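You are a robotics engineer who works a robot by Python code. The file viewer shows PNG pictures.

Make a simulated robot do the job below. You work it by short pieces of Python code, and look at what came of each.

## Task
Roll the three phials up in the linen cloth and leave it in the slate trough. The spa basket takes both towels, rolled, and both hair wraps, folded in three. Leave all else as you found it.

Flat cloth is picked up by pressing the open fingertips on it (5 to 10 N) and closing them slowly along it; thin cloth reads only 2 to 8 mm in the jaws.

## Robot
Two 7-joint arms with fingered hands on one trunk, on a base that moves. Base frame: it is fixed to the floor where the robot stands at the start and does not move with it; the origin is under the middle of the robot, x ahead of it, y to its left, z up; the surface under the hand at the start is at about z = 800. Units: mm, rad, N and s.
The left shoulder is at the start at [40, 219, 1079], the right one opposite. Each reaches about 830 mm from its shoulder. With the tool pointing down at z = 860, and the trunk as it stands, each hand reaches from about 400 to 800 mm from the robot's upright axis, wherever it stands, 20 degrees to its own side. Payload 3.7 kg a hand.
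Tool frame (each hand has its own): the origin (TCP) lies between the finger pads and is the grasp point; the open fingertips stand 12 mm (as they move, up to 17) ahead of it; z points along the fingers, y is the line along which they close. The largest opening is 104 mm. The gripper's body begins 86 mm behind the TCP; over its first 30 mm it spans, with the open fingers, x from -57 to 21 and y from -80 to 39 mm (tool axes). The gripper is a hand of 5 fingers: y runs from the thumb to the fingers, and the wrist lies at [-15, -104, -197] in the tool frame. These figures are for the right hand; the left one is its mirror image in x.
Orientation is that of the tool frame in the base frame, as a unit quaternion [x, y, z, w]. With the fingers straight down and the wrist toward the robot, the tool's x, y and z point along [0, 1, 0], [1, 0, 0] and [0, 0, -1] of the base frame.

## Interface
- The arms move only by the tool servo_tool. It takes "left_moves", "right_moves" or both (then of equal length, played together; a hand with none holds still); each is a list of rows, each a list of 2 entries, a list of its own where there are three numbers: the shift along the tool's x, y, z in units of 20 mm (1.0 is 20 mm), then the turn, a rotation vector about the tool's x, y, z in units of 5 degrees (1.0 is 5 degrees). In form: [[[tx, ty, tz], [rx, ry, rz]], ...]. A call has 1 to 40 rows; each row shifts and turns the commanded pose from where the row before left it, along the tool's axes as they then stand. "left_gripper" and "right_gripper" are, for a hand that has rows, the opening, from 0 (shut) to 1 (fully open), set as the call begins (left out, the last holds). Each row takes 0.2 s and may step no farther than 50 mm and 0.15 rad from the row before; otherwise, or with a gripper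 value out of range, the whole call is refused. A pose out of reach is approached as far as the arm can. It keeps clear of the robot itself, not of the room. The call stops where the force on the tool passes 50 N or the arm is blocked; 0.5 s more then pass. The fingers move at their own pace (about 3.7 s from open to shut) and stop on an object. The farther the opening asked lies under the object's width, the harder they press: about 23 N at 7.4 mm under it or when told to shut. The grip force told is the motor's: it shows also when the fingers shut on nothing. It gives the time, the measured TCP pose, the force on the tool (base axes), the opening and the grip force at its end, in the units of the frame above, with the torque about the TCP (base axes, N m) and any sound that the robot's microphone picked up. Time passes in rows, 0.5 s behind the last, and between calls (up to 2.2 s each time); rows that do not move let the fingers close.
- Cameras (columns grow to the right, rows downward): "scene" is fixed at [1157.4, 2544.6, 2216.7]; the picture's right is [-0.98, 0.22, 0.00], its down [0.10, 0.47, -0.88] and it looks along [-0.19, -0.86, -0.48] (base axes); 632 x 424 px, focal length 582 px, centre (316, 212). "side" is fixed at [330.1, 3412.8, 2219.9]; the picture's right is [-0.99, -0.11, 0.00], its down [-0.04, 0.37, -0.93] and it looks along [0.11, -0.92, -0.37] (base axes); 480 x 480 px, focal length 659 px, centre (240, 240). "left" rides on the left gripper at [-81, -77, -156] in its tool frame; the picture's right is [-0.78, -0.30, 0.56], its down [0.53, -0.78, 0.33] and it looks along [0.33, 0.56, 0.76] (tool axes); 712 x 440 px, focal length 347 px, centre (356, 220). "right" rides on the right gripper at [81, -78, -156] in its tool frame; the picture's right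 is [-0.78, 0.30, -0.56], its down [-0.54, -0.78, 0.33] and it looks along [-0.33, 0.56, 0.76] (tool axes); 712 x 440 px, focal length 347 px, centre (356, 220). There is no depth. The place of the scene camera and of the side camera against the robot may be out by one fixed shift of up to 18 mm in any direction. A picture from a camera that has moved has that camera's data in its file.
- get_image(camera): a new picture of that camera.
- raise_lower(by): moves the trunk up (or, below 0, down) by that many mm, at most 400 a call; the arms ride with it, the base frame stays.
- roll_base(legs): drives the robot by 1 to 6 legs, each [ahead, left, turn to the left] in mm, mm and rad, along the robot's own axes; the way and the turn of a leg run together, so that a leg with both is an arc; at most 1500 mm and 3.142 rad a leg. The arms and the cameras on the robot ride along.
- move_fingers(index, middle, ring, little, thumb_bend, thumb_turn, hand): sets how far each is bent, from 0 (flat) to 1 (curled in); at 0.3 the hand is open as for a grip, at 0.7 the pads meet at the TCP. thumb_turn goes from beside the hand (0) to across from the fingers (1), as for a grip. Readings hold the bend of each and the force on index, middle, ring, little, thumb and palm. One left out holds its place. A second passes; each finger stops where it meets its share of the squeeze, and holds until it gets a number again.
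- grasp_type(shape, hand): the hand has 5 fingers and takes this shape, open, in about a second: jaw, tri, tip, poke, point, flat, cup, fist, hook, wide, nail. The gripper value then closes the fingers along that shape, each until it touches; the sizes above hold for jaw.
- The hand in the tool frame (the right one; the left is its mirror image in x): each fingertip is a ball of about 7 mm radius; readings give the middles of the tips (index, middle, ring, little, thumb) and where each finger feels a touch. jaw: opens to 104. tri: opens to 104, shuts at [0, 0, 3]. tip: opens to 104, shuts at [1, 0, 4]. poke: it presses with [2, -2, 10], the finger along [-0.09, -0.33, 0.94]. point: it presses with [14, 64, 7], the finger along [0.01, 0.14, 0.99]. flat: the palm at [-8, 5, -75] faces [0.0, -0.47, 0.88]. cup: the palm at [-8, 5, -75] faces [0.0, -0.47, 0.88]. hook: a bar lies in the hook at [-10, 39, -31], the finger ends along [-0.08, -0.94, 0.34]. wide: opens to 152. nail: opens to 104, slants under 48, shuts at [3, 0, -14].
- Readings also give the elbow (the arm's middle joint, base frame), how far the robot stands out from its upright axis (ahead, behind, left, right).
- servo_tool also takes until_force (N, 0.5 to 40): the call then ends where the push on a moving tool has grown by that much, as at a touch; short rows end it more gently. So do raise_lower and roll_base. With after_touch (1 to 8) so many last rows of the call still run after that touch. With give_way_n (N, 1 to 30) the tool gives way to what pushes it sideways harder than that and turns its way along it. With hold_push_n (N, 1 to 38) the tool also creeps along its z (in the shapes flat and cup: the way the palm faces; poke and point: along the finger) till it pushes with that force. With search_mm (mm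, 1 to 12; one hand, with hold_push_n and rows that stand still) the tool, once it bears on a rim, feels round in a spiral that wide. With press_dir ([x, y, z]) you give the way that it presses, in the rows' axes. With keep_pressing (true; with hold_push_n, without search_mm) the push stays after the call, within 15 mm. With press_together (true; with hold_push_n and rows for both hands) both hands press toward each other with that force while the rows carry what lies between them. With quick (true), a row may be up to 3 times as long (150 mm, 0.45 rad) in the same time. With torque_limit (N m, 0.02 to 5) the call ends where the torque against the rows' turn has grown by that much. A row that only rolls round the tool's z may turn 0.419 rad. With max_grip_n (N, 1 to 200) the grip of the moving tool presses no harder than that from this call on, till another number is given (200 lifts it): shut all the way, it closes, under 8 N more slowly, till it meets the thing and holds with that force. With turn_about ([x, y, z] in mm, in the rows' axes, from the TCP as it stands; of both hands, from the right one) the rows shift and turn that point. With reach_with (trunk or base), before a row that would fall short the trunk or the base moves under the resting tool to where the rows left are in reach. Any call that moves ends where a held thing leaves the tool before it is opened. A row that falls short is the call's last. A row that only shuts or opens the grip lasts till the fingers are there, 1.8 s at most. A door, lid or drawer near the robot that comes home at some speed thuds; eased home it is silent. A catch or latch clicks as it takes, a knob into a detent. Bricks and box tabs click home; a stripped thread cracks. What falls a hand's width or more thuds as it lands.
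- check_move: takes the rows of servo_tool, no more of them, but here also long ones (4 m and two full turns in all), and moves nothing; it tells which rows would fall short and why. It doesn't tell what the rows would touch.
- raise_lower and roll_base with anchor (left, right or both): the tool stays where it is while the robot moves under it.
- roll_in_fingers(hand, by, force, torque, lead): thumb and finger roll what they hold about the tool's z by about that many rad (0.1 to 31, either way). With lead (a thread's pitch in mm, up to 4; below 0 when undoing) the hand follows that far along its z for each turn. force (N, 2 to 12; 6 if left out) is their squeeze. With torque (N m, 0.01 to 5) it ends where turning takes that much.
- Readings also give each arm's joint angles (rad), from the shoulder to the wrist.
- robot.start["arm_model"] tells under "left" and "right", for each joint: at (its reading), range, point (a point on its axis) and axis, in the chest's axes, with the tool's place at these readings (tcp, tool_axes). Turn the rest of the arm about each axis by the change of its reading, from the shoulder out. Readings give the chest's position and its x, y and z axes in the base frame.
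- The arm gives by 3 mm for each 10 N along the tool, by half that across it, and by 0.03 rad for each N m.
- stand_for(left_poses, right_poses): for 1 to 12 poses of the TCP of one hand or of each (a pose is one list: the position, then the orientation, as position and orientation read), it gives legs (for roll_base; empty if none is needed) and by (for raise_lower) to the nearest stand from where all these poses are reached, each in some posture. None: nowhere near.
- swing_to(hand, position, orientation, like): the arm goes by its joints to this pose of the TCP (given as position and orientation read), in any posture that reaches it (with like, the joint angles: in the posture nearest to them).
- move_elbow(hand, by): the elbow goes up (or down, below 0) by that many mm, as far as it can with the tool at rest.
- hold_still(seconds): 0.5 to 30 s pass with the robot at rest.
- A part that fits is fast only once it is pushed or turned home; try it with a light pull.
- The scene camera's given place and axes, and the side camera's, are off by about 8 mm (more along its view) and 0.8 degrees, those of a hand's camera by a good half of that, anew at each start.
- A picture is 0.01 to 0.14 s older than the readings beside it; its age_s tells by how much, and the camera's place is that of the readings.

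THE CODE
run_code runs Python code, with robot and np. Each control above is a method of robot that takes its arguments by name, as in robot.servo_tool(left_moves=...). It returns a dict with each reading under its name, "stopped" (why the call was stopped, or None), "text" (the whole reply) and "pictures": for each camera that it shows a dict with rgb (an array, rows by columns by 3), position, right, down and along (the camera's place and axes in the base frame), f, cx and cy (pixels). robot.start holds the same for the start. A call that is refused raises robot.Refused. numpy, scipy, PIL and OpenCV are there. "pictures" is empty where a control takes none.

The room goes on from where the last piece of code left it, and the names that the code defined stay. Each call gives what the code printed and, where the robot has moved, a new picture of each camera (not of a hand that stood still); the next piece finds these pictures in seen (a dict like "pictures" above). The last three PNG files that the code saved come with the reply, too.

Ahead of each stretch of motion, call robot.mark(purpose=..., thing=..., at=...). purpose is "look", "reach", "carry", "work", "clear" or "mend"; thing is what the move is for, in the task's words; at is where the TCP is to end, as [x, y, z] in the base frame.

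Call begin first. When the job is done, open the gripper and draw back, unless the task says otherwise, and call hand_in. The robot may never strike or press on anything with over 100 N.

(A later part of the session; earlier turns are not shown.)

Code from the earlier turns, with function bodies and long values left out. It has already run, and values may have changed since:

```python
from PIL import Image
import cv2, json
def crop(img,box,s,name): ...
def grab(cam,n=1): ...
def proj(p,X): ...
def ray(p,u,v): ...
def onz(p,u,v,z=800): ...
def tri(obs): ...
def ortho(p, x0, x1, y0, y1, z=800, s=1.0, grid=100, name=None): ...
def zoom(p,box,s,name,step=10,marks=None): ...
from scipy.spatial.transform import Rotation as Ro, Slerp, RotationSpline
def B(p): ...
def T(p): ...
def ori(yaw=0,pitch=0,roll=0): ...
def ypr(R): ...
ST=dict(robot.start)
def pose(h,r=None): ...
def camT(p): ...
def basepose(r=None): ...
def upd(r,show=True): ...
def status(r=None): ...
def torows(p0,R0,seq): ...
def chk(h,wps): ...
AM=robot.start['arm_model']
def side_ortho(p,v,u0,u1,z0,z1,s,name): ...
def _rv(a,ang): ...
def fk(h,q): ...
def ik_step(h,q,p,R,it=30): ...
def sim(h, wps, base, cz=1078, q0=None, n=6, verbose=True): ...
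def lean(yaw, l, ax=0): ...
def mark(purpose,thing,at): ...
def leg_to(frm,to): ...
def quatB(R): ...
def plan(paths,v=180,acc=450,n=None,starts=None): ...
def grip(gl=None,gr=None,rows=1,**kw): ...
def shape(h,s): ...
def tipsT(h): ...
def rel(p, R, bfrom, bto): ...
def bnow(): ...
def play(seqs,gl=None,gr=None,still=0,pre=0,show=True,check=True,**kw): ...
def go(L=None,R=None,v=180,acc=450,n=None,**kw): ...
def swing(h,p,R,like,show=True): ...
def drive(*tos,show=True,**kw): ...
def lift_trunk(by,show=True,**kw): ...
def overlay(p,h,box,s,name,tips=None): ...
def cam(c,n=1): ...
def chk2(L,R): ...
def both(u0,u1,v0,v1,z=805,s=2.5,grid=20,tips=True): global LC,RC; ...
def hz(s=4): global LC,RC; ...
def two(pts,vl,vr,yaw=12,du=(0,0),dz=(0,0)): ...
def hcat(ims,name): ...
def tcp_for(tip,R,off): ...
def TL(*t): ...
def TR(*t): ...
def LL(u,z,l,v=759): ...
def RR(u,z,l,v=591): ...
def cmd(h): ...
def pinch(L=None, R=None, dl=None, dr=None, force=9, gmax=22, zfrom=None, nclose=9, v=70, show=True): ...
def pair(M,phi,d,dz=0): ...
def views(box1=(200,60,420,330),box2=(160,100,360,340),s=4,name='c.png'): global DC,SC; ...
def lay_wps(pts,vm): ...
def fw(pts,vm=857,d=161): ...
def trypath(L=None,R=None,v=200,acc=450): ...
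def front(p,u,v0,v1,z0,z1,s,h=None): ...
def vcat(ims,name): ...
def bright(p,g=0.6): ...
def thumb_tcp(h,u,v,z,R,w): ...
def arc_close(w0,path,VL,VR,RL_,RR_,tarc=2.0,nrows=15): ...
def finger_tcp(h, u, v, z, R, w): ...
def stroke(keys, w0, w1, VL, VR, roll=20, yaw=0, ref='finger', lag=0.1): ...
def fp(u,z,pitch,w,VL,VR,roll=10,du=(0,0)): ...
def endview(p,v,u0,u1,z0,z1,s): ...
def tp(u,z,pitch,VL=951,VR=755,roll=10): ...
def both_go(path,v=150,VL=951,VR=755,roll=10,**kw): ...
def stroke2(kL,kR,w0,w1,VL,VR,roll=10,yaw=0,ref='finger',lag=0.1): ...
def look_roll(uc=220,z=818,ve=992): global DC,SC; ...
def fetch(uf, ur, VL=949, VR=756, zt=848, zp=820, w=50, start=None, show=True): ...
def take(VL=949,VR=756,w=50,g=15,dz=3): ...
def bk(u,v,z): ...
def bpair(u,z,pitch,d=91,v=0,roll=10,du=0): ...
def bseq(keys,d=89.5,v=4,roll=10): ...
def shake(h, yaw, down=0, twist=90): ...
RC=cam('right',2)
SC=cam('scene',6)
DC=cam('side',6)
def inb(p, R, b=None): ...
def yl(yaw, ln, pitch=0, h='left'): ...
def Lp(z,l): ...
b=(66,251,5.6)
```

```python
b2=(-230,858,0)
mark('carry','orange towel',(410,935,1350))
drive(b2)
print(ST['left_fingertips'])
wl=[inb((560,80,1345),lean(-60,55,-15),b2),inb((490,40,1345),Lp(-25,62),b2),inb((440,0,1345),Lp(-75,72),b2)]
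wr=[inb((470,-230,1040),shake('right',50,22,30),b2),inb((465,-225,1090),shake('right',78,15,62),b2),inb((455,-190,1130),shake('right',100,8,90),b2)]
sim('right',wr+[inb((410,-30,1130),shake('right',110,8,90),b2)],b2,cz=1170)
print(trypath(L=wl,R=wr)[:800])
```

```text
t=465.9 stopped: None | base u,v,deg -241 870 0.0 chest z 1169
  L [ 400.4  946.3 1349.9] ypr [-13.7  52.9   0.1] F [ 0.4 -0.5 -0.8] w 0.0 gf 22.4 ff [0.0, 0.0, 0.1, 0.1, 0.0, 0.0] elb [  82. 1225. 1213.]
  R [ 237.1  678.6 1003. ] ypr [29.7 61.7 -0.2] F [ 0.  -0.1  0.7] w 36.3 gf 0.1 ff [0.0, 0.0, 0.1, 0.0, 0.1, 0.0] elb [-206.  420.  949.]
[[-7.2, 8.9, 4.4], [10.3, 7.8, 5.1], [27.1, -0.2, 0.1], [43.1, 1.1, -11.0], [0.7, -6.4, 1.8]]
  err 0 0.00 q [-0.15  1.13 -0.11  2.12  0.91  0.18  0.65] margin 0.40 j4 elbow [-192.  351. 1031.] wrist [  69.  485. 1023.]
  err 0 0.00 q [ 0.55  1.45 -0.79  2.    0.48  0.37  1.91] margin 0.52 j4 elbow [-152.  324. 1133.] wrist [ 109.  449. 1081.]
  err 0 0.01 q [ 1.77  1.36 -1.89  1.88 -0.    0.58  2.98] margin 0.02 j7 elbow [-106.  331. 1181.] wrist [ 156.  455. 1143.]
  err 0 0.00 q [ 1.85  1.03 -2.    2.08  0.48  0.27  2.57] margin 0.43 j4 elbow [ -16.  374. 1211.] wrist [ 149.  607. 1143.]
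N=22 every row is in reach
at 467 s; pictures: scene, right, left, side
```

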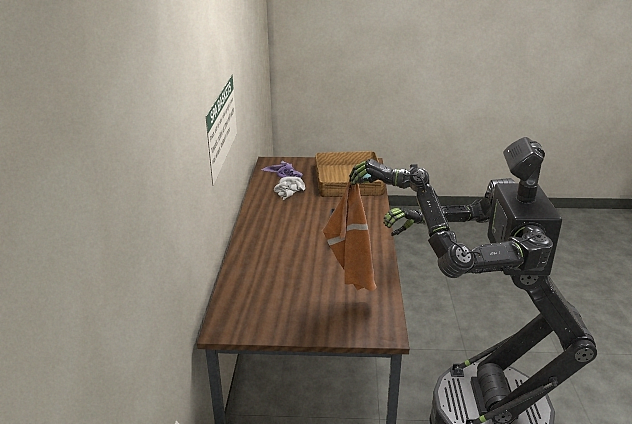

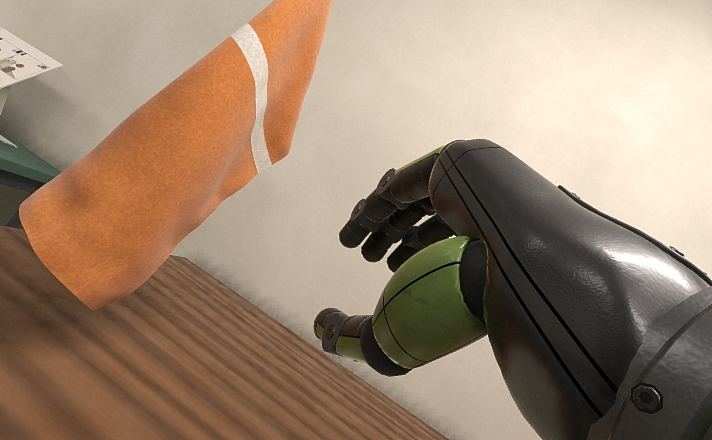

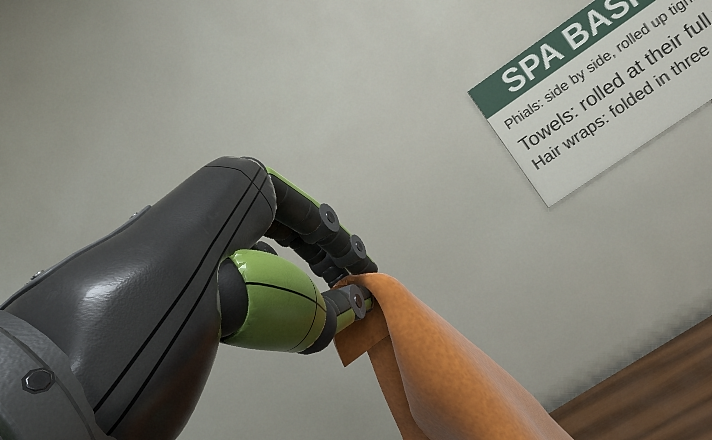

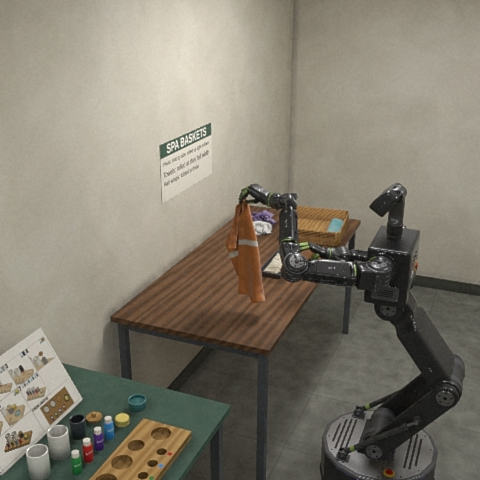

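```python
b2=(-241,870,0)
wl=[inb((560,70,1348),lean(-60,55,-15),b2),inb((490,35,1348),Lp(-25,62),b2),inb((445,0,1348),Lp(-75,72),b2)]
wr=[inb((475,-225,1040),shake('right',48,28,28),b2),inb((468,-215,1095),shake('right',74,27,60),b2),inb((455,-180,1150),shake('right',98,25,90),b2)]
sim('right',wr+[inb((410,-30,1130),shake('right',108,25,90),b2)],b2,cz=1170)
print(trypath(L=wl,R=wr,v=150,acc=250)[:800])
mark('reach','orange towel',inb((410,-30,1130),np.eye(3),b2)[0])
go(L=wl,R=wr,v=150,acc=250,gr=0.6,still=3)
print(ST['left_fingertips'],ST['right_joint angles'],ST['left_joint angles'])
```

```text
err 0 0.00 q [-0.11  1.1  -0.07  2.16  0.92 -0.01  0.59] margin 0.35 j4 elbow [-198.  367. 1024.] wrist [  60.  505. 1045.]
  err 0 0.00 q [ 1.33  1.5  -1.47  2.09  0.04  0.14  2.32] margin 0.42 j4 elbow [-161.  334. 1162.] wrist [  91.  481. 1127.]
  err 52 0.24 q [ 2.63  1.18 -2.55  1.96 -0.08  0.47  2.98] margin 0.02 j3 elbow [-124.  359. 1275.] wrist [ 130.  505. 1258.]
  err 0 0.00 q [ 2.32  0.89 -2.38  2.13  0.47  0.18  2.63] margin 0.18 j3 elbow [ -37.  412. 1303.] wrist [ 127.  632. 1200.]
N=30 every row is in reach
t=479.1 stopped: None | base u,v,deg -241 870 0.0 chest z 1169
  L [ 203.5  868.8 1345.3] ypr [-165.    -0.7   72.1] F [ 0.3 -0.6 -0.9] w 0.0 gf 21.7 ff [0.0, 0.0, 0.0, 0.0, 0.0, 0.1] elb [  97. 1190. 1202.]
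  R [ 213.9  690.5 1150.4] ypr [ 8.  -0.3 64.8] F [ 0.2 -0.3  0.6] w 60.4 gf 0.2 ff [0.1, 0.1, 0.1, 0.0, 0.0, 0.0] elb [ -75.  382. 1051.]
   > left joints allow a turn about the tool's z of: [1.396, -2.618]
   > right joints allow a turn about the tool's z of: [2.618, -2.443]
[[-2.4, 11.8, 6.2], [11.3, 6.8, 4.5], [27.1, -0.2, 0.1], [43.1, 1.1, -11.0], [-1.1, -3.7, 2.3]] [0.696, 1.021, -0.22, 1.965, 1.808, -1.079, 0.899] [1.63, 0.363, -0.674, 1.232, 2.391, -1.562, -2.044]
at 480 s; pictures: scene, right, left, side
```

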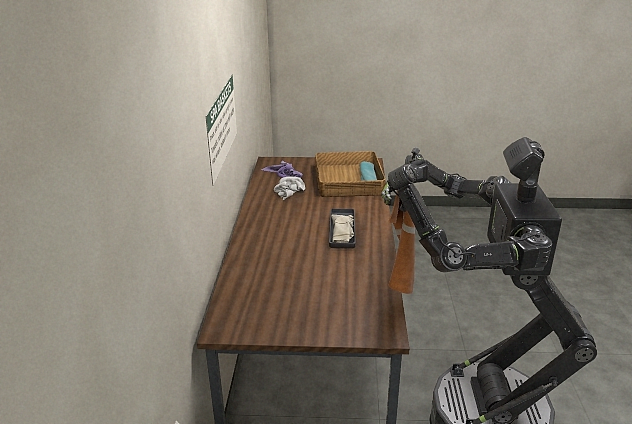

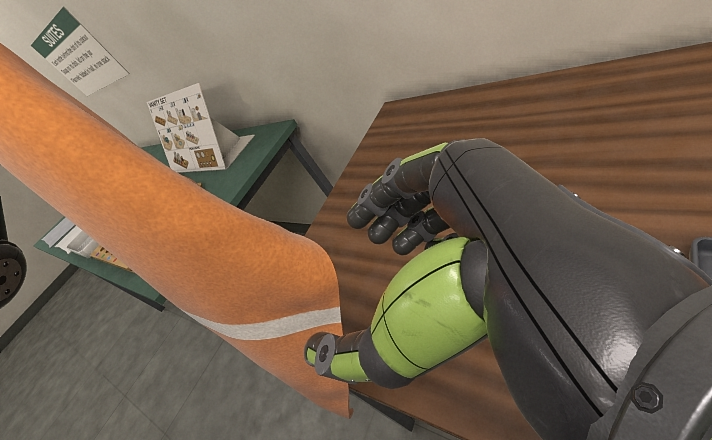

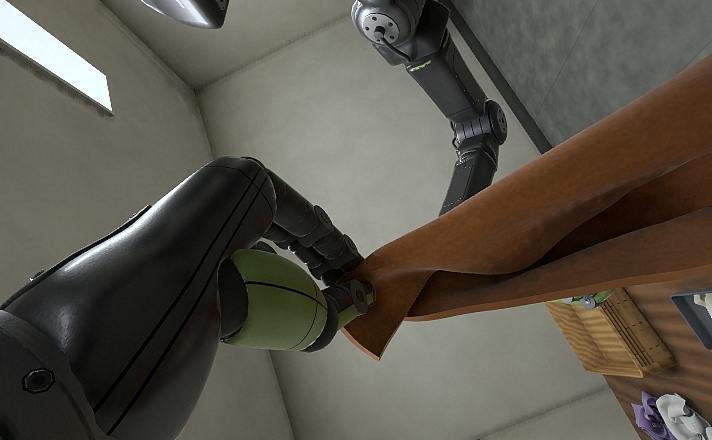

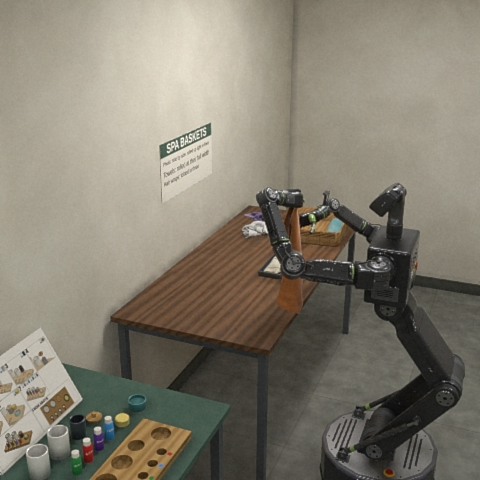

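```python
SC=cam('scene',4); DC=cam('side',4); RC=cam('right',1); LC=cam('left',1)
def upright(c,f=330,W=700,H=800,look=None):
    a=c['along'].copy() if look is None else np.array(look,float)-c['position']; a/=np.linalg.norm(a)
    r=np.cross(a,[0,0,1.]); r/=np.linalg.norm(r); d=np.cross(a,r)
    x,y=np.meshgrid(np.arange(W)+.5-W/2,np.arange(H)+.5-H/2)
    X=c['position']+(a*f+x[...,None]*r+y[...,None]*d)
    uv=proj(c,X).astype(np.float32); uv[((X-c['position'])@c['along'])<=0]=-100
    rgb=cv2.remap(c['rgb'],uv[...,0]-.5,uv[...,1]-.5,cv2.INTER_CUBIC)
    return dict(rgb=rgb,position=c['position'],along=a,right=r,down=d,f=f,cx=W/2,cy=H/2)
UR=upright(RC,look=(204,869,1120)); UL=upright(LC,look=(204,869,1220))
hcat([Image.fromarray(UL['rgb']),Image.fromarray(UR['rgb'])],'a.png')
hcat([zoom(SC,(370,150,450,305),5.5,None,step=0),zoom(DC,(250,180,340,325),5.9,None,step=0)],'b.png')
print(LC['position'],RC['position'])
```

```text
[ 231.9 1056.6 1315.2] [ 150.5  573.5 1287.5]
at 484 s; pictures: a.png, b.png
```

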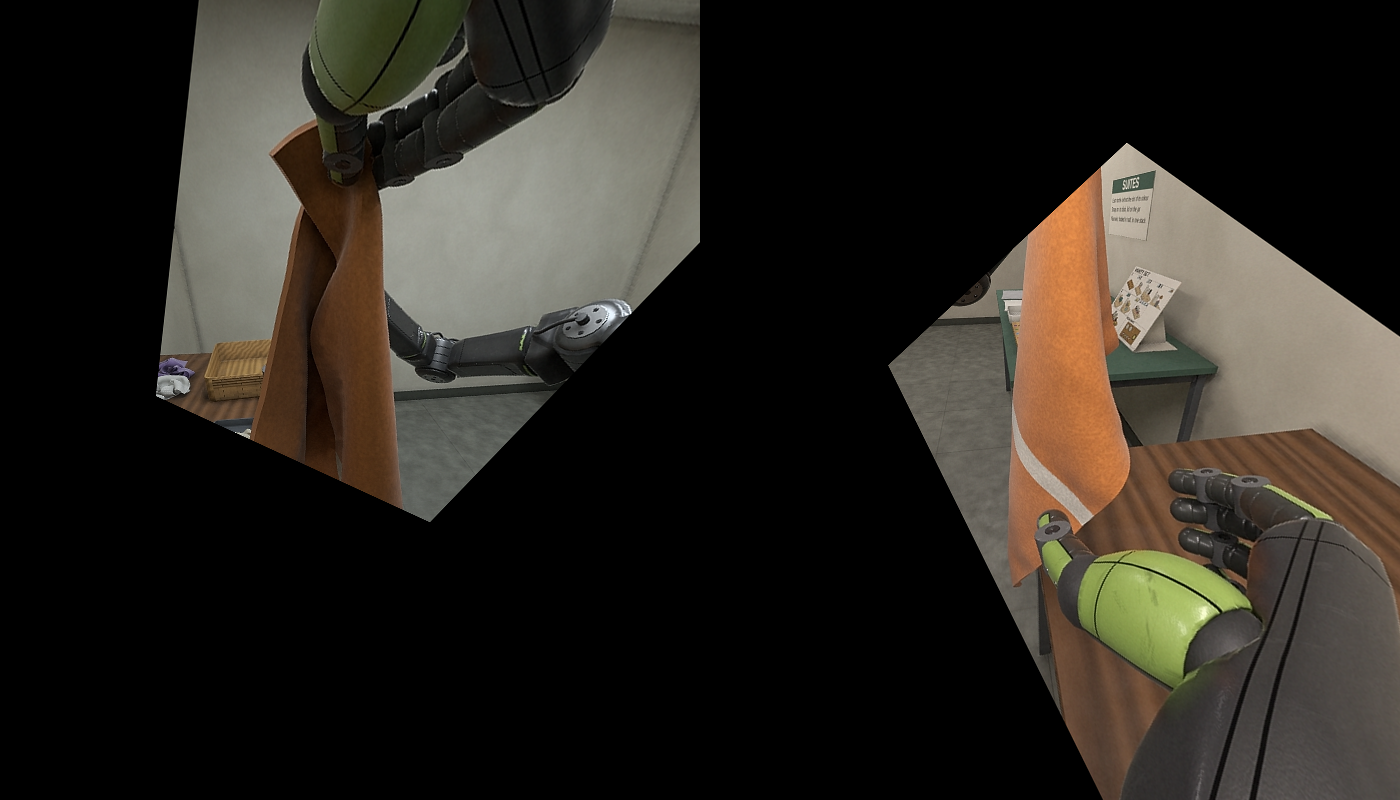

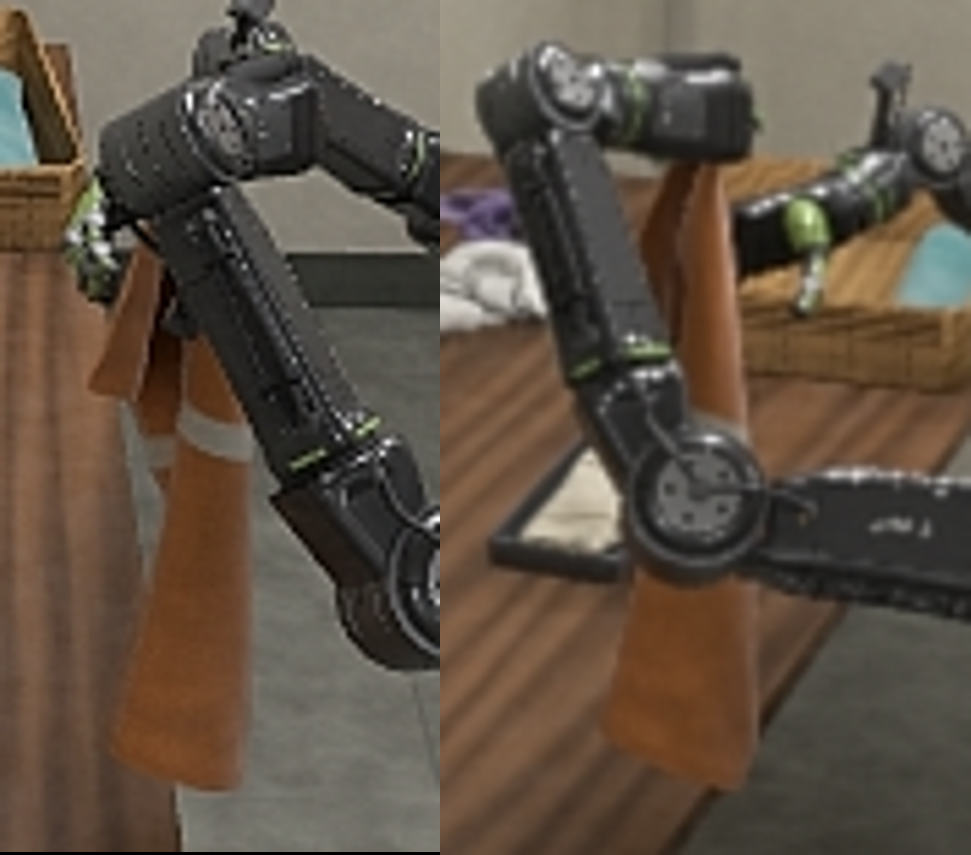

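```python
hcat([zoom(UR,(330,150,470,560),2.2,None,step=20),zoom(UL,(230,110,410,520),2.2,None,step=20),zoom(SC,(378,185,420,250),13.8,None,step=10)],'a.png')
print(proj(SC,pose('left')[0]),proj(UL,pose('left')[0]),proj(UR,pose('left')[0]))
```

```text
[409.6 173.6] [351.  163.3] [349.3 122.5]
at 484 s; pictures: a.png
```

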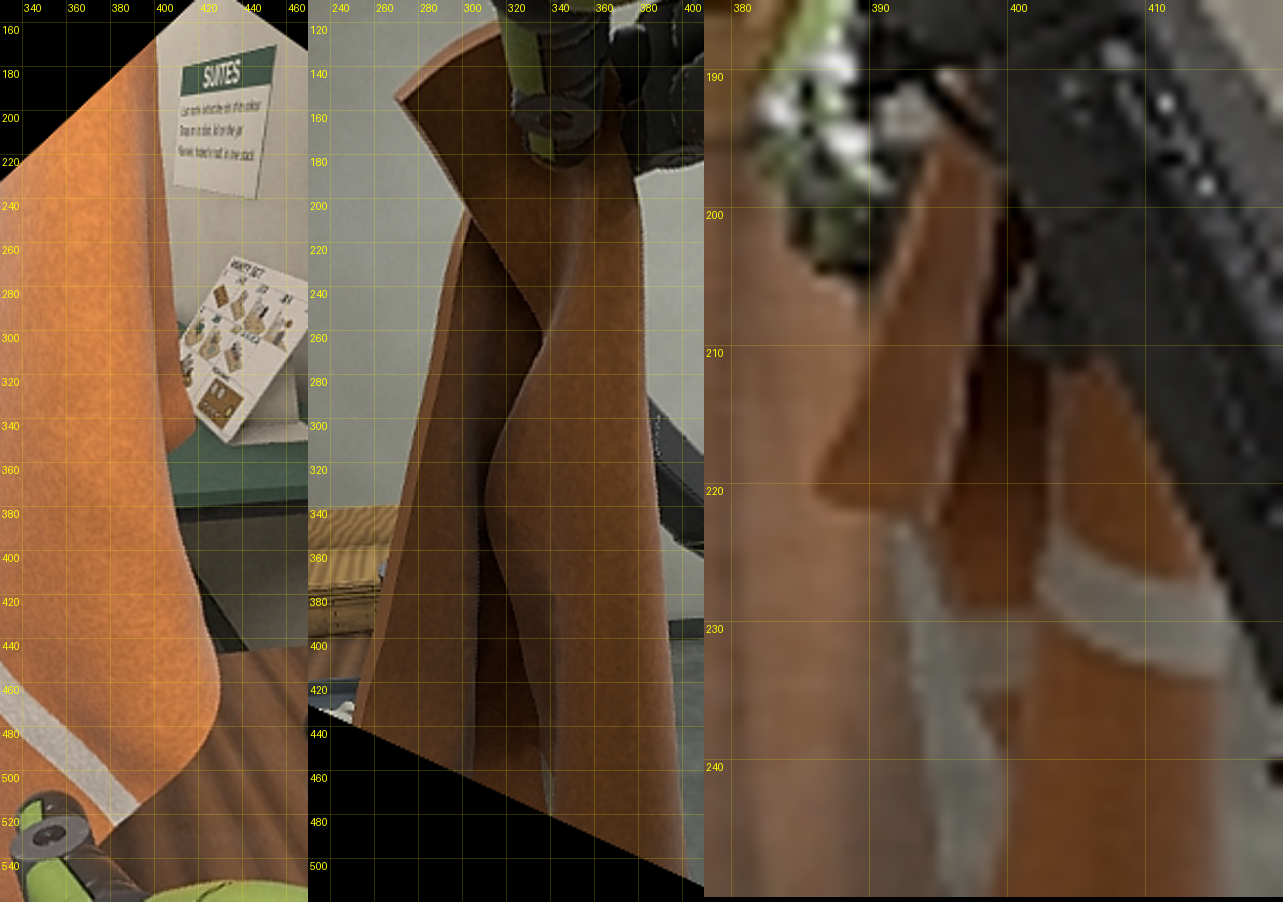

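```python
def rayplane(c1,a,c2,p,q):
    n=np.cross(ray(c2,*p),ray(c2,*q)); d=ray(c1,*a); t=(c2['position']-c1['position'])@n/(d@n); return c1['position']+t*d
X=rayplane(UR,(418.5,345),UL,(262,380),(251,440)); print(X,proj(UL,X),proj(SC,X))
print(tri([(UR,418.5,345),(SC,386,220.5)]))
print(tri([(UR,430,465),(SC,395,222.5)]), tri([(UR,388,521),(SC,394.5,233)]))
for v in (760,800,840,880,920):
    d=ray(UR,418.5,345); X=UR['position']+d*(v-UR['position'][1])/d[1]; print(X.round(),np.linalg.norm(X-pose('left')[0]).round(),proj(SC,X),proj(UL,X))
print()
for v in (740,760,800,840):
    d=ray(UR,430,465); X=UR['position']+d*(v-UR['position'][1])/d[1]; print(X.round(),np.linalg.norm(X-pose('left')[0]).round(),proj(SC,X),proj(UL,X))
print([proj(SC,t).round(1) for t in tipsT('right')])
```

```text
[ 275.3  874.3 1173.6] [244.9 473.1] [386.5 216.3]
(array([ 280.1,  891.6, 1166.6]), [np.float64(2.345405567779959), np.float64(2.3454055677799577)])
(array([ 244.3,  779.2, 1099.3]), [np.float64(12.870274952295631), np.float64(12.870274952295567)]) (array([ 226.3,  774.2, 1042.8]), [np.float64(3.902530449019332), np.float64(3.9025304490193347)])
[ 228.  760. 1217.] 170.0 [397.8 192.1] [307.3 352.7]
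[ 244.  800. 1202.] 164.0 [393.9 200.3] [290.  386.1]
[ 261.  840. 1187.] 171.0 [390.  208.8] [268.4 427.9]
[ 278.  880. 1171.] 189.0 [386.  217.5] [240.5 481.7]
[ 294.  920. 1156.] 216.0 [381.8 226.4] [203.3 553.5]

[ 237.  740. 1135.] 249.0 [393.5 208.3] [302.2 418.8]
[ 248.  760. 1117.] 257.0 [390.9 214.8] [293.7 443.9]
[ 269.  800. 1081.] 281.0 [385.6 228. ] [275.1 499. ]
[ 290.  840. 1044.] 315.0 [380.3 241.3] [253.8 562. ]
[array([389.6, 199.4]), array([389.2, 202. ]), array([388.4, 204.2]), array([387. , 203.8]), array([408.5, 199.3])]
at 484 s; pictures: none, as the robot has not moved
```

```python
def Lq(az,down,rb): return lean(az-90,90-down,az)@Ro.from_euler('z',rb,degrees=True).as_matrix()
print(Lq(0,15,90).round(2))
for az,dn,rb,u,v in((-10,10,70,390,900),(-10,10,85,390,900),(-20,15,70,380,900),(0,0,80,400,920)):
    wl=[((290,885,1350),Lq(-45,15,35)),((u,v,1352),Lq(az,dn,rb))]
    wr=[((300,680,1165),shake('right',98,25,90)),((u+10,680,1185),shake('right',95,25,90))]
    print(az,dn,rb); sim('left',wl,b2,cz=1170); print(trypath(L=wl,R=wr,v=150,acc=250)[:500])
```

```text
[[ 0.  -0.3  1. ]
 [-1.  -0.   0. ]
 [ 0.  -1.  -0.3]]
-10 10 70
  err 0 0.00 q [ 1.8   0.41 -0.83  1.24  1.94 -1.5  -2.26] margin 0.51 j6 elbow [  85. 1198. 1251.] wrist [ 223. 1061. 1471.]
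  err 0 0.00 q [ 2.06  0.24 -1.27  1.07  1.48 -1.42 -2.22] margin 0.58 j6 elbow [  70. 1144. 1325.] wrist [ 220.  952. 1488.]
N=18 every row is in reach
-10 10 85
  err 0 0.00 q [ 1.8   0.41 -0.83  1.24  1.94 -1.5  -2.26] margin 0.51 j6 elbow [  85. 1198. 1251.] wrist [ 223. 1061. 1471.]
  err 0 0.00 q [ 2.13  0.19 -1.37  1.04  1.45 -1.49 -2.38] margin 0.52 j6 elbow [  64. 1127. 1341.] wrist [ 216.  925. 1490.]
N=20 every row is in reach
-20 15 70
  err 0 0.00 q [ 1.8   0.41 -0.83  1.24  1.94 -1.5  -2.26] margin 0.51 j6 elbow [  85. 1198. 1251.] wrist [ 223. 1061. 1471.]
  err 0 0.00 q [ 2.06  0.24 -1.22  0.97  1.62 -1.5  -2.44] margin 0.50 j6 elbow [  70. 1144. 1325.] wrist [ 233.  976. 1503.]
N=17 every row is in reach
0 0 80
  err 0 0.00 q [ 1.8   0.41 -0.83  1.24  1.94 -1.5  -2.26] margin 0.51 j6 elbow [  85. 1198. 1251.] wrist [ 223. 1061. 1471.]
  err 0 0.00 q [ 2.09  0.26 -1.4   1.23  1.24 -1.4  -2.06] margin 0.60 j6 elbow [  67. 1149. 1328.] wrist [ 203.  923. 1458.]
N=21 every row is in reach
at 484 s; pictures: scene, side
```

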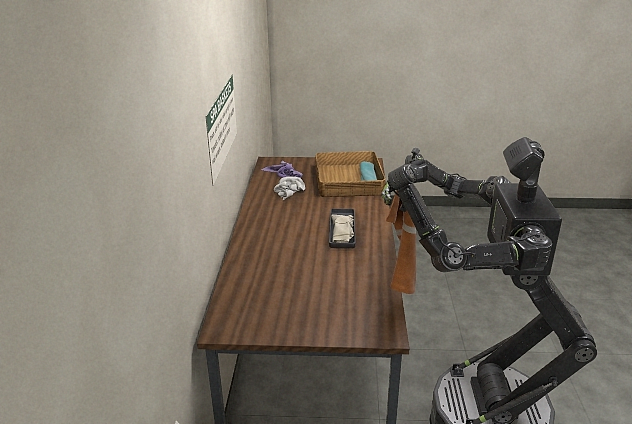

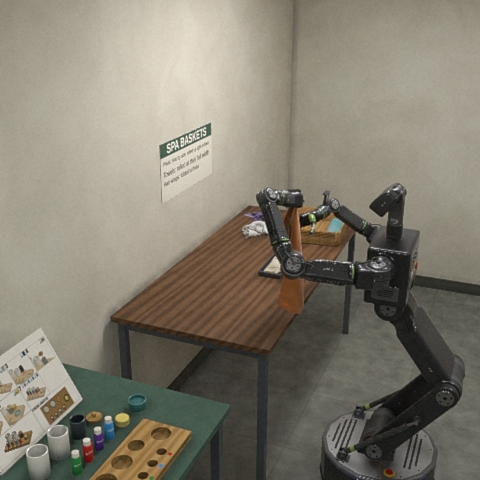

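```python
wl=[((290,885,1352),Lq(-45,13,38)),((380,900,1352),Lq(-15,8,85))]
wr=[((295,682,1168),shake('right',98,25,90)),((380,675,1185),shake('right',95,25,90))]
mark('reach','orange towel',(380,810,1175))
go(L=wl,R=wr,v=130,acc=220,still=3)
print(ST['left_fingertips'],ST['right_joint angles'],ST['left_joint angles'])
SC=cam('scene',4); DC=cam('side',4); RC=cam('right',1); LC=cam('left',1)
p=pose('left')[0]
UR=upright(RC,look=p-[0,0,220]); UL=upright(LC,look=p-[0,0,120])
hcat([Image.fromarray(UL['rgb']),Image.fromarray(UR['rgb'])],'a.png')
hcat([zoom(SC,(320,150,400,305),5.5,None,step=0),zoom(DC,(220,180,310,325),5.9,None,step=0)],'b.png')
```

```text
t=489.8 stopped: None | base u,v,deg -241 870 0.0 chest z 1168
  L [ 380.4  900.8 1355.2] ypr [-161.4  -81.3   33.4] F [ 0.1 -0.3 -0.6] w 0.0 gf 21.9 ff [0.0, 0.0, 0.0, 0.0, 0.0, 0.1] elb [  72. 1149. 1319.]
  R [ 380.2  675.7 1184.5] ypr [ 5.4 -0.4 65.1] F [0.2 0.1 0.6] w 60.4 gf 0.1 ff [0.0, 0.0, 0.0, 0.0, 0.0, 0.0] elb [  48.  465. 1094.]
   > left joints allow a turn about the tool's z of: [2.269, -3.142]
   > right joints allow a turn about the tool's z of: [1.396, -1.222]
[[-0.8, 11.8, 4.9], [11.5, 3.4, 4.1], [27.1, -0.2, 0.1], [43.1, 1.1, -11.0], [-3.3, -4.3, 1.8]] [1.204, 0.653, -0.452, 1.206, 1.67, -1.26, 0.623] [2.049, 0.253, -1.218, 1.175, 1.356, -1.522, -2.412]
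at 493 s; pictures: scene, right, left, side, a.png, b.png
```

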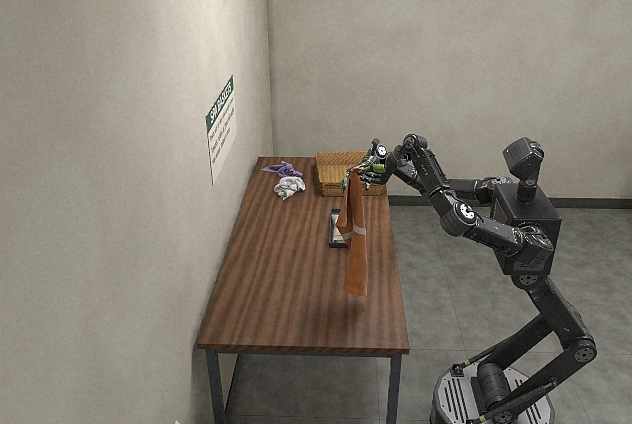

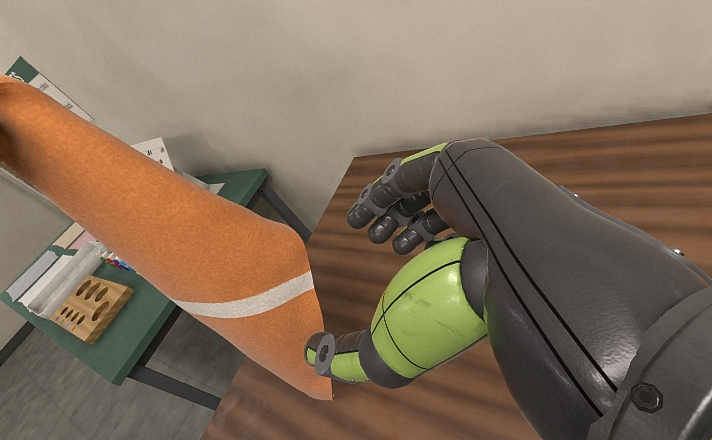

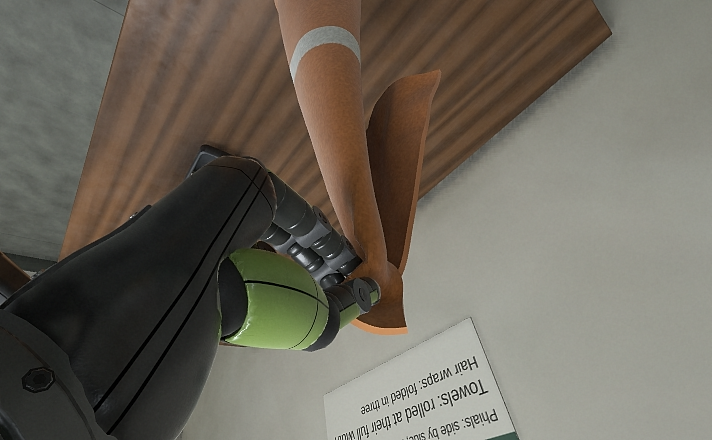

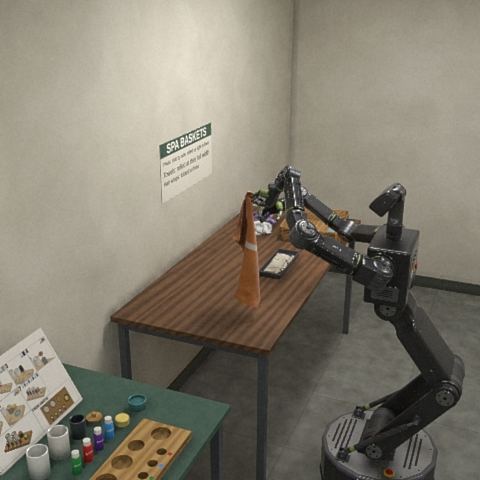

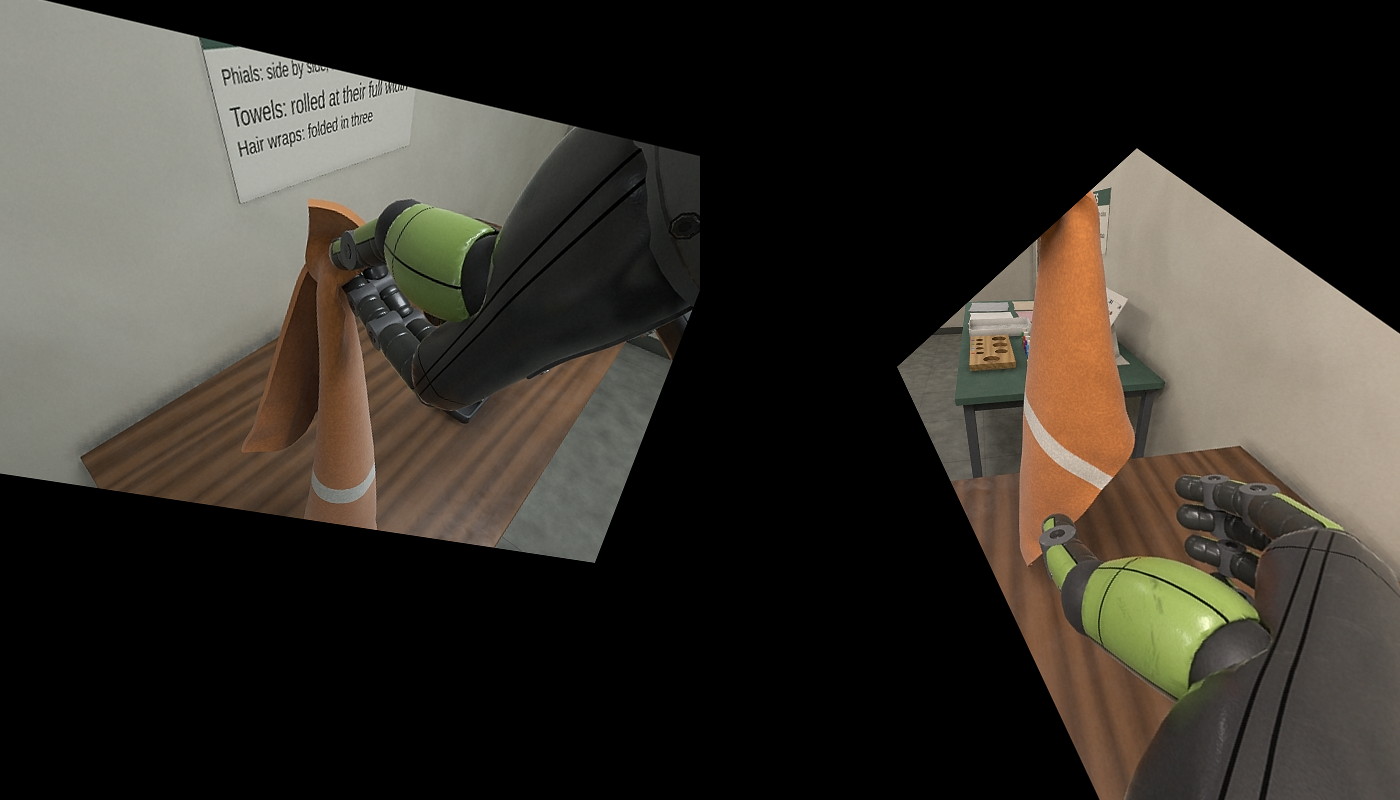

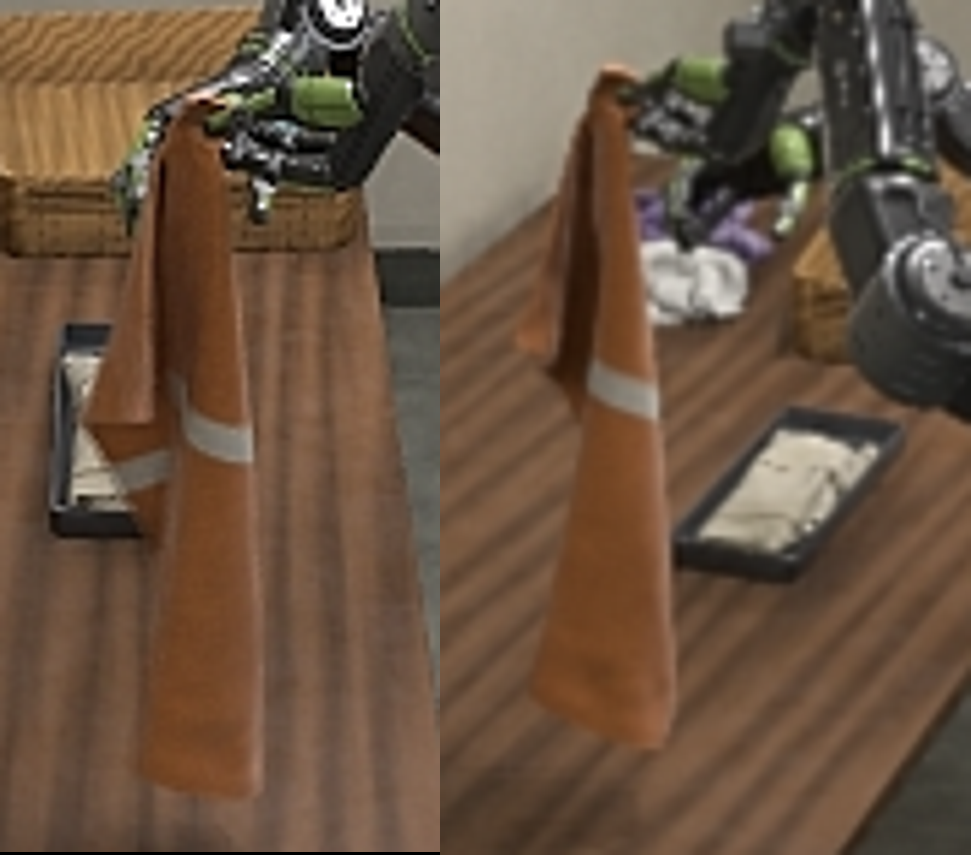

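```python
for nm,o in(('B',[(UL,243,451),(SC,347.8,226.5)]),('B alt',[(UL,243,451),(SC,335.5,227)]),('curl',[(UR,434,440),(SC,335.5,227)]),('stripe end',[(UR,408,482),(SC,341.5,237)]),('C',[(UR,331,565),(SC,361,270)])):
    X,e=tri(o); print(nm,X.round(),np.round(e),proj(DC,X).round(1))
hcat([zoom(SC,(328,160,375,300),6.3,None,step=10),zoom(DC,(226,185,272,315),6.8,None,step=10),zoom(UL,(230,180,420,530),2.5,None,step=20)],'a.png')
print(proj(SC,p),proj(DC,p),UL['position'])
```

```text
B [ 423.  985. 1195.] [6. 6.] [230.3 238.4]
B alt [ 455.  975. 1174.] [9. 9.] [224.4 241.1]
curl [ 464.  842. 1105.] [1. 1.] [234.2 244.9]
stripe end [ 437.  835. 1056.] [1. 1.] [240.3 255.3]
C [351. 848. 914.] [8. 8.] [256.9 288. ]
[359.9 174. ] [247.1 197.8] [ 261.1 1023.9 1442.6]
at 493 s; pictures: a.png
```

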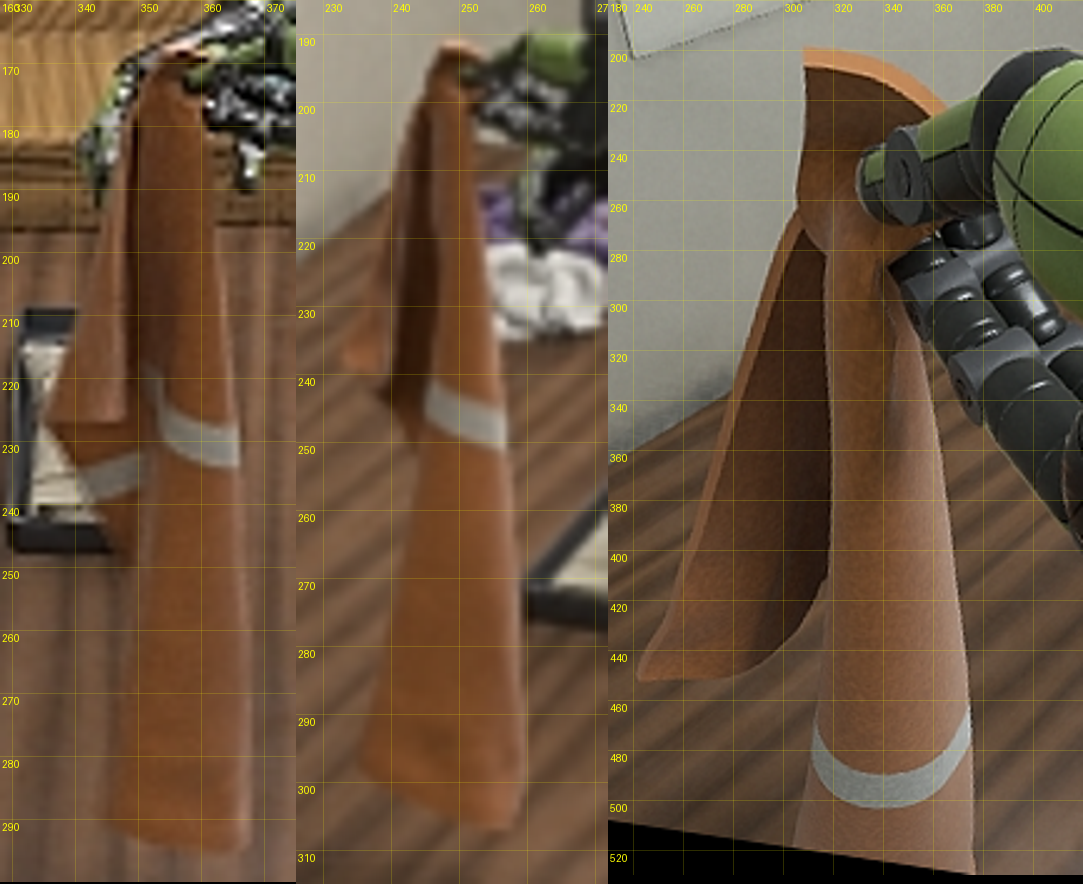

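```python
b3=(-80,870,0)
W=[((650,20,1312),Lq(-17,10,82)),((510,58,1125),Lq(-35,20,60)),((410,88,985),Lq(-52,32,32)),((340,108,908),Lq(-62,40,12))]
WR_=[((600,-215,1165),shake('right',88,32,80)),((540,-190,1090),shake('right',76,48,50)),((505,-160,1030),ori(62,20,5)),((500,-120,990),ori(66,8,3))]
print(shake('right',76,48,50).round(2)); print(ori(62,20,5).round(2)); print(pose('right')[1].round(2))
wl=[inb(p,R,b2) for p,R in W]; 
R0=pose('right')[1]; R1=ori(66,6,4); sl=Slerp([0,1],Ro.from_matrix([R0,R1]))
wr=[inb(WR_[i][0],sl(s).as_matrix(),b2) for i,s in enumerate((0.12,0.55,0.85,1))]
sim('left',wl,b2,cz=1170); sim('right',wr,b2,cz=1170)
print(trypath(L=wl,R=wr,v=140,acc=250)[:600])
```

```text
[[-0.5  0.9  0.2]
 [ 0.7  0.3  0.7]
 [ 0.5  0.4 -0.7]]
[[-0.9  0.4  0.1]
 [ 0.4  0.8  0.3]
 [ 0.1  0.3 -0.9]]
[[-0.   1.  -0.1]
 [ 0.4  0.1  0.9]
 [ 0.9 -0.  -0.4]]
  err 0 0.00 q [ 2.01  0.23 -1.33  1.09  1.45 -1.39 -2.45] margin 0.55 j7 elbow [  79. 1142. 1309.] wrist [ 241.  941. 1450.]
  err 0 0.00 q [ 1.62  0.77 -1.26  1.9   1.68 -1.18 -2.26] margin 0.61 j4 elbow [  38. 1294. 1191.] wrist [ 167. 1047. 1285.]
  err 0 0.00 q [ 1.2   1.   -1.2   2.03  1.97 -1.1  -2.43] margin 0.48 j4 elbow [ -24. 1343. 1111.] wrist [ 152. 1111. 1147.]
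  err 0 0.00 q [ 0.9   1.08 -1.14  2.06  2.06 -1.12 -2.45] margin 0.46 j4 elbow [ -67. 1358. 1075.] wrist [ 127. 1137. 1063.]
  err 0 0.00 q [ 1.19  0.69 -0.46  1.17  1.74 -1.33  0.4 ] margin 0.67 j6 elbow [  37.  454. 1095.] wrist [ 287.  460. 1248.]
  err 0 0.00 q [ 1.11  0.75 -0.57  1.4   1.76 -1.4  -0.05] margin 0.61 j6 elbow [  20.  441. 1078.] wrist [ 266.  505. 1225.]
  err 0 0.00 q [ 1.07  0.78 -0.71  1.61  1.68 -1.35 -0.28] margin 0.65 j6 elbow [  11.  435. 1072.] wrist [ 241.  566. 1199.]
  err 0 0.00 q [ 1.09  0.72 -0.86  1.68  1.57 -1.28 -0.35] margin 0.72 j6 elbow [  24.  450. 1068.] wrist [ 235.  625. 1174.]
N=24 every row is in reach
at 493 s; pictures: scene, side
```

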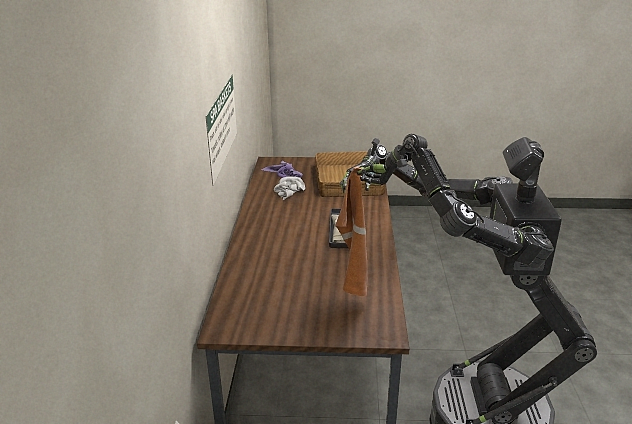

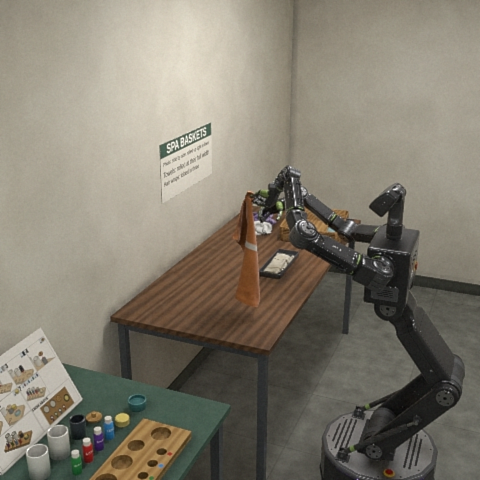

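```python
mark('work','orange towel',inb((340,108,908),np.eye(3),b3)[0])
drive(b3,show=False)
bb=(*basepose()[:2],np.degrees(basepose()[2])); print(bb)
W=[((650,20,1312),Lq(-17,10,82)),((530,52,1150),Lq(-33,19,63)),((440,80,1028),Lq(-47,28,40))]
wl=[inb(p,R,bb) for p,R in W]
R0=pose('right')[1]; sl=Slerp([0,1],Ro.from_matrix([R0,R1]))
wr=[inb(p,sl(s).as_matrix(),bb) for p,s in (((605,-205,1170),.1),((550,-180,1090),.5),((510,-140,1010),.88))]
go(L=wl,R=wr,v=130,acc=250,gr=0.36,still=1)
print(ST['left_fingertips'])
both(220,720,760,1160,808,1.6,40)
```

```text
(np.float64(-75.21318548258647), np.float64(869.5291810684458), np.float64(0.14580154708551218))
t=501.3 stopped: None | base u,v,deg -75 870 0.1 chest z 1169
  L [ 368.9  951.5 1025. ] ypr [-158.5  -35.2   55.5] F [ 0.3 -0.3 -0.7] w 0.0 gf 22.4 ff [0.0, 0.0, 0.0, 0.0, 0.0, 0.0] elb [ 159. 1329. 1109.]
  R [ 434.1  731.  1010.9] ypr [59.5  8.6 11.3] F [-0.1 -0.1  0.6] w 38.0 gf 0.0 ff [0.0, 0.0, 0.0, 0.0, 0.1, 0.0] elb [ 187.  463. 1043.]
   > left joints allow a turn about the tool's z of: [2.793, -3.316]
   > right joints allow a turn about the tool's z of: [3.665, -1.571]
[[-1.2, 11.5, 6.4], [12.0, 4.2, 3.9], [27.1, -0.2, 0.1], [43.1, 1.1, -11.0], [-2.5, -4.0, 2.7]]
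at 501 s; pictures: scene, right, left, side, a.png, b.png
```

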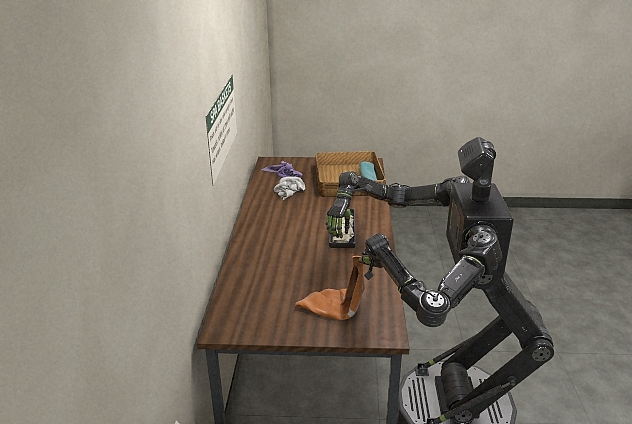

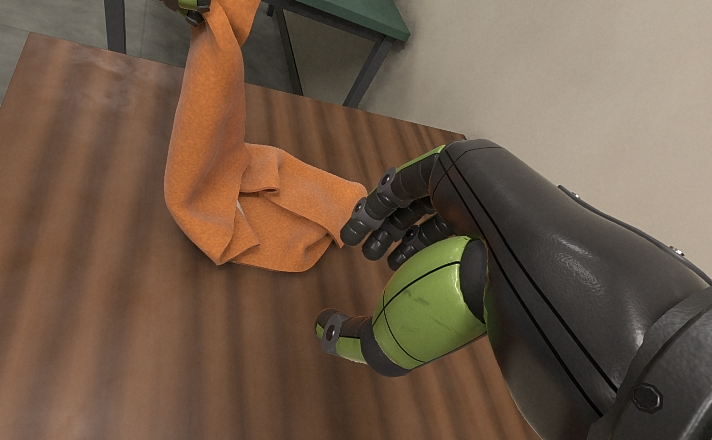

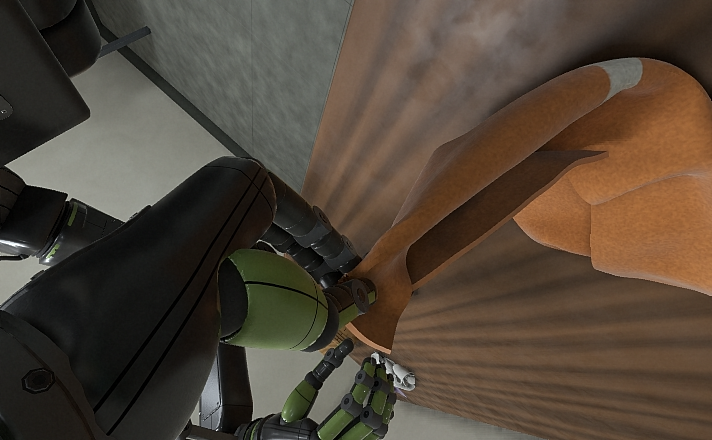

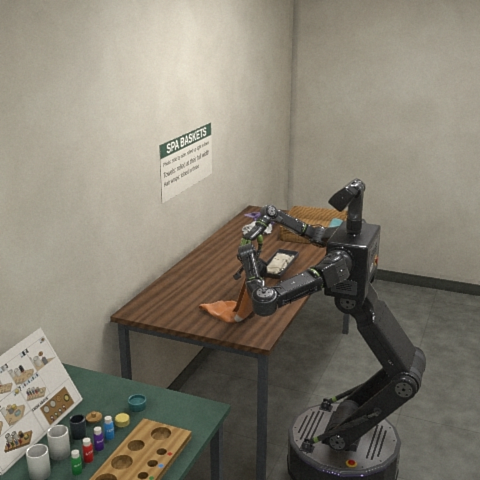

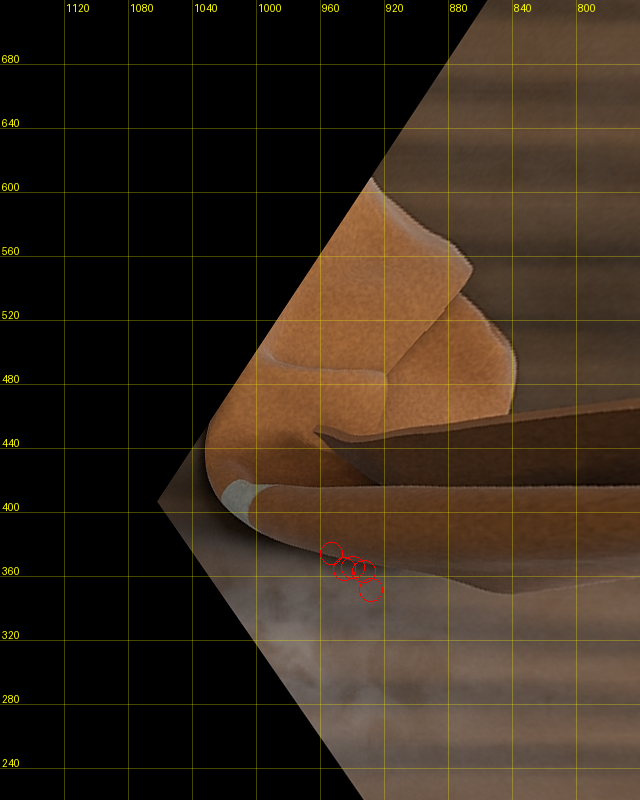

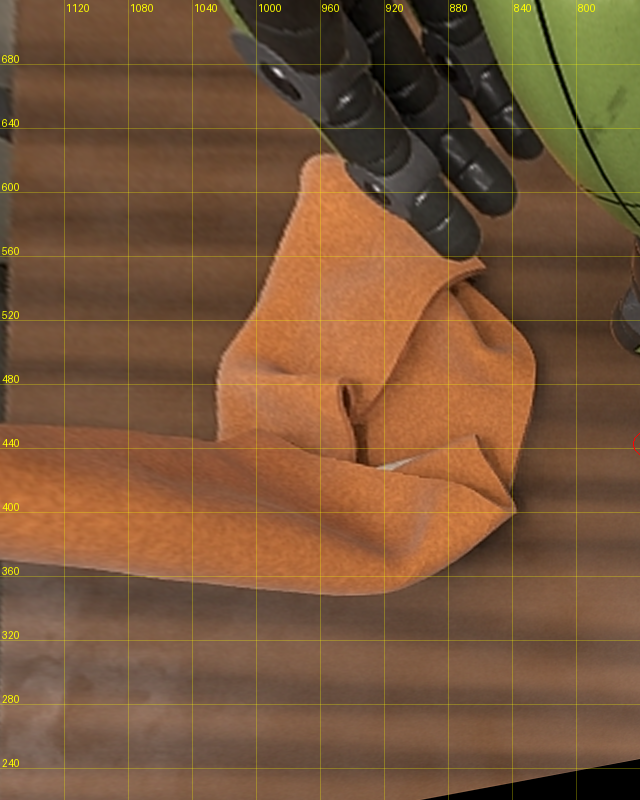

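```python
SC=cam('scene',5); DC=cam('side',5); RC=cam('right',2); LC=cam('left',2)
zoom(RC,(150,0,400,290),4,'a.png',step=0)
zoom(LC,(400,40,712,320),4,'b.png',step=0)
hcat([zoom(SC,(285,250,375,330),8,None,step=0),zoom(DC,(190,255,270,335),8,None,step=0)],'c.png')
```

```text
at 501 s; pictures: a.png, b.png, c.png
```

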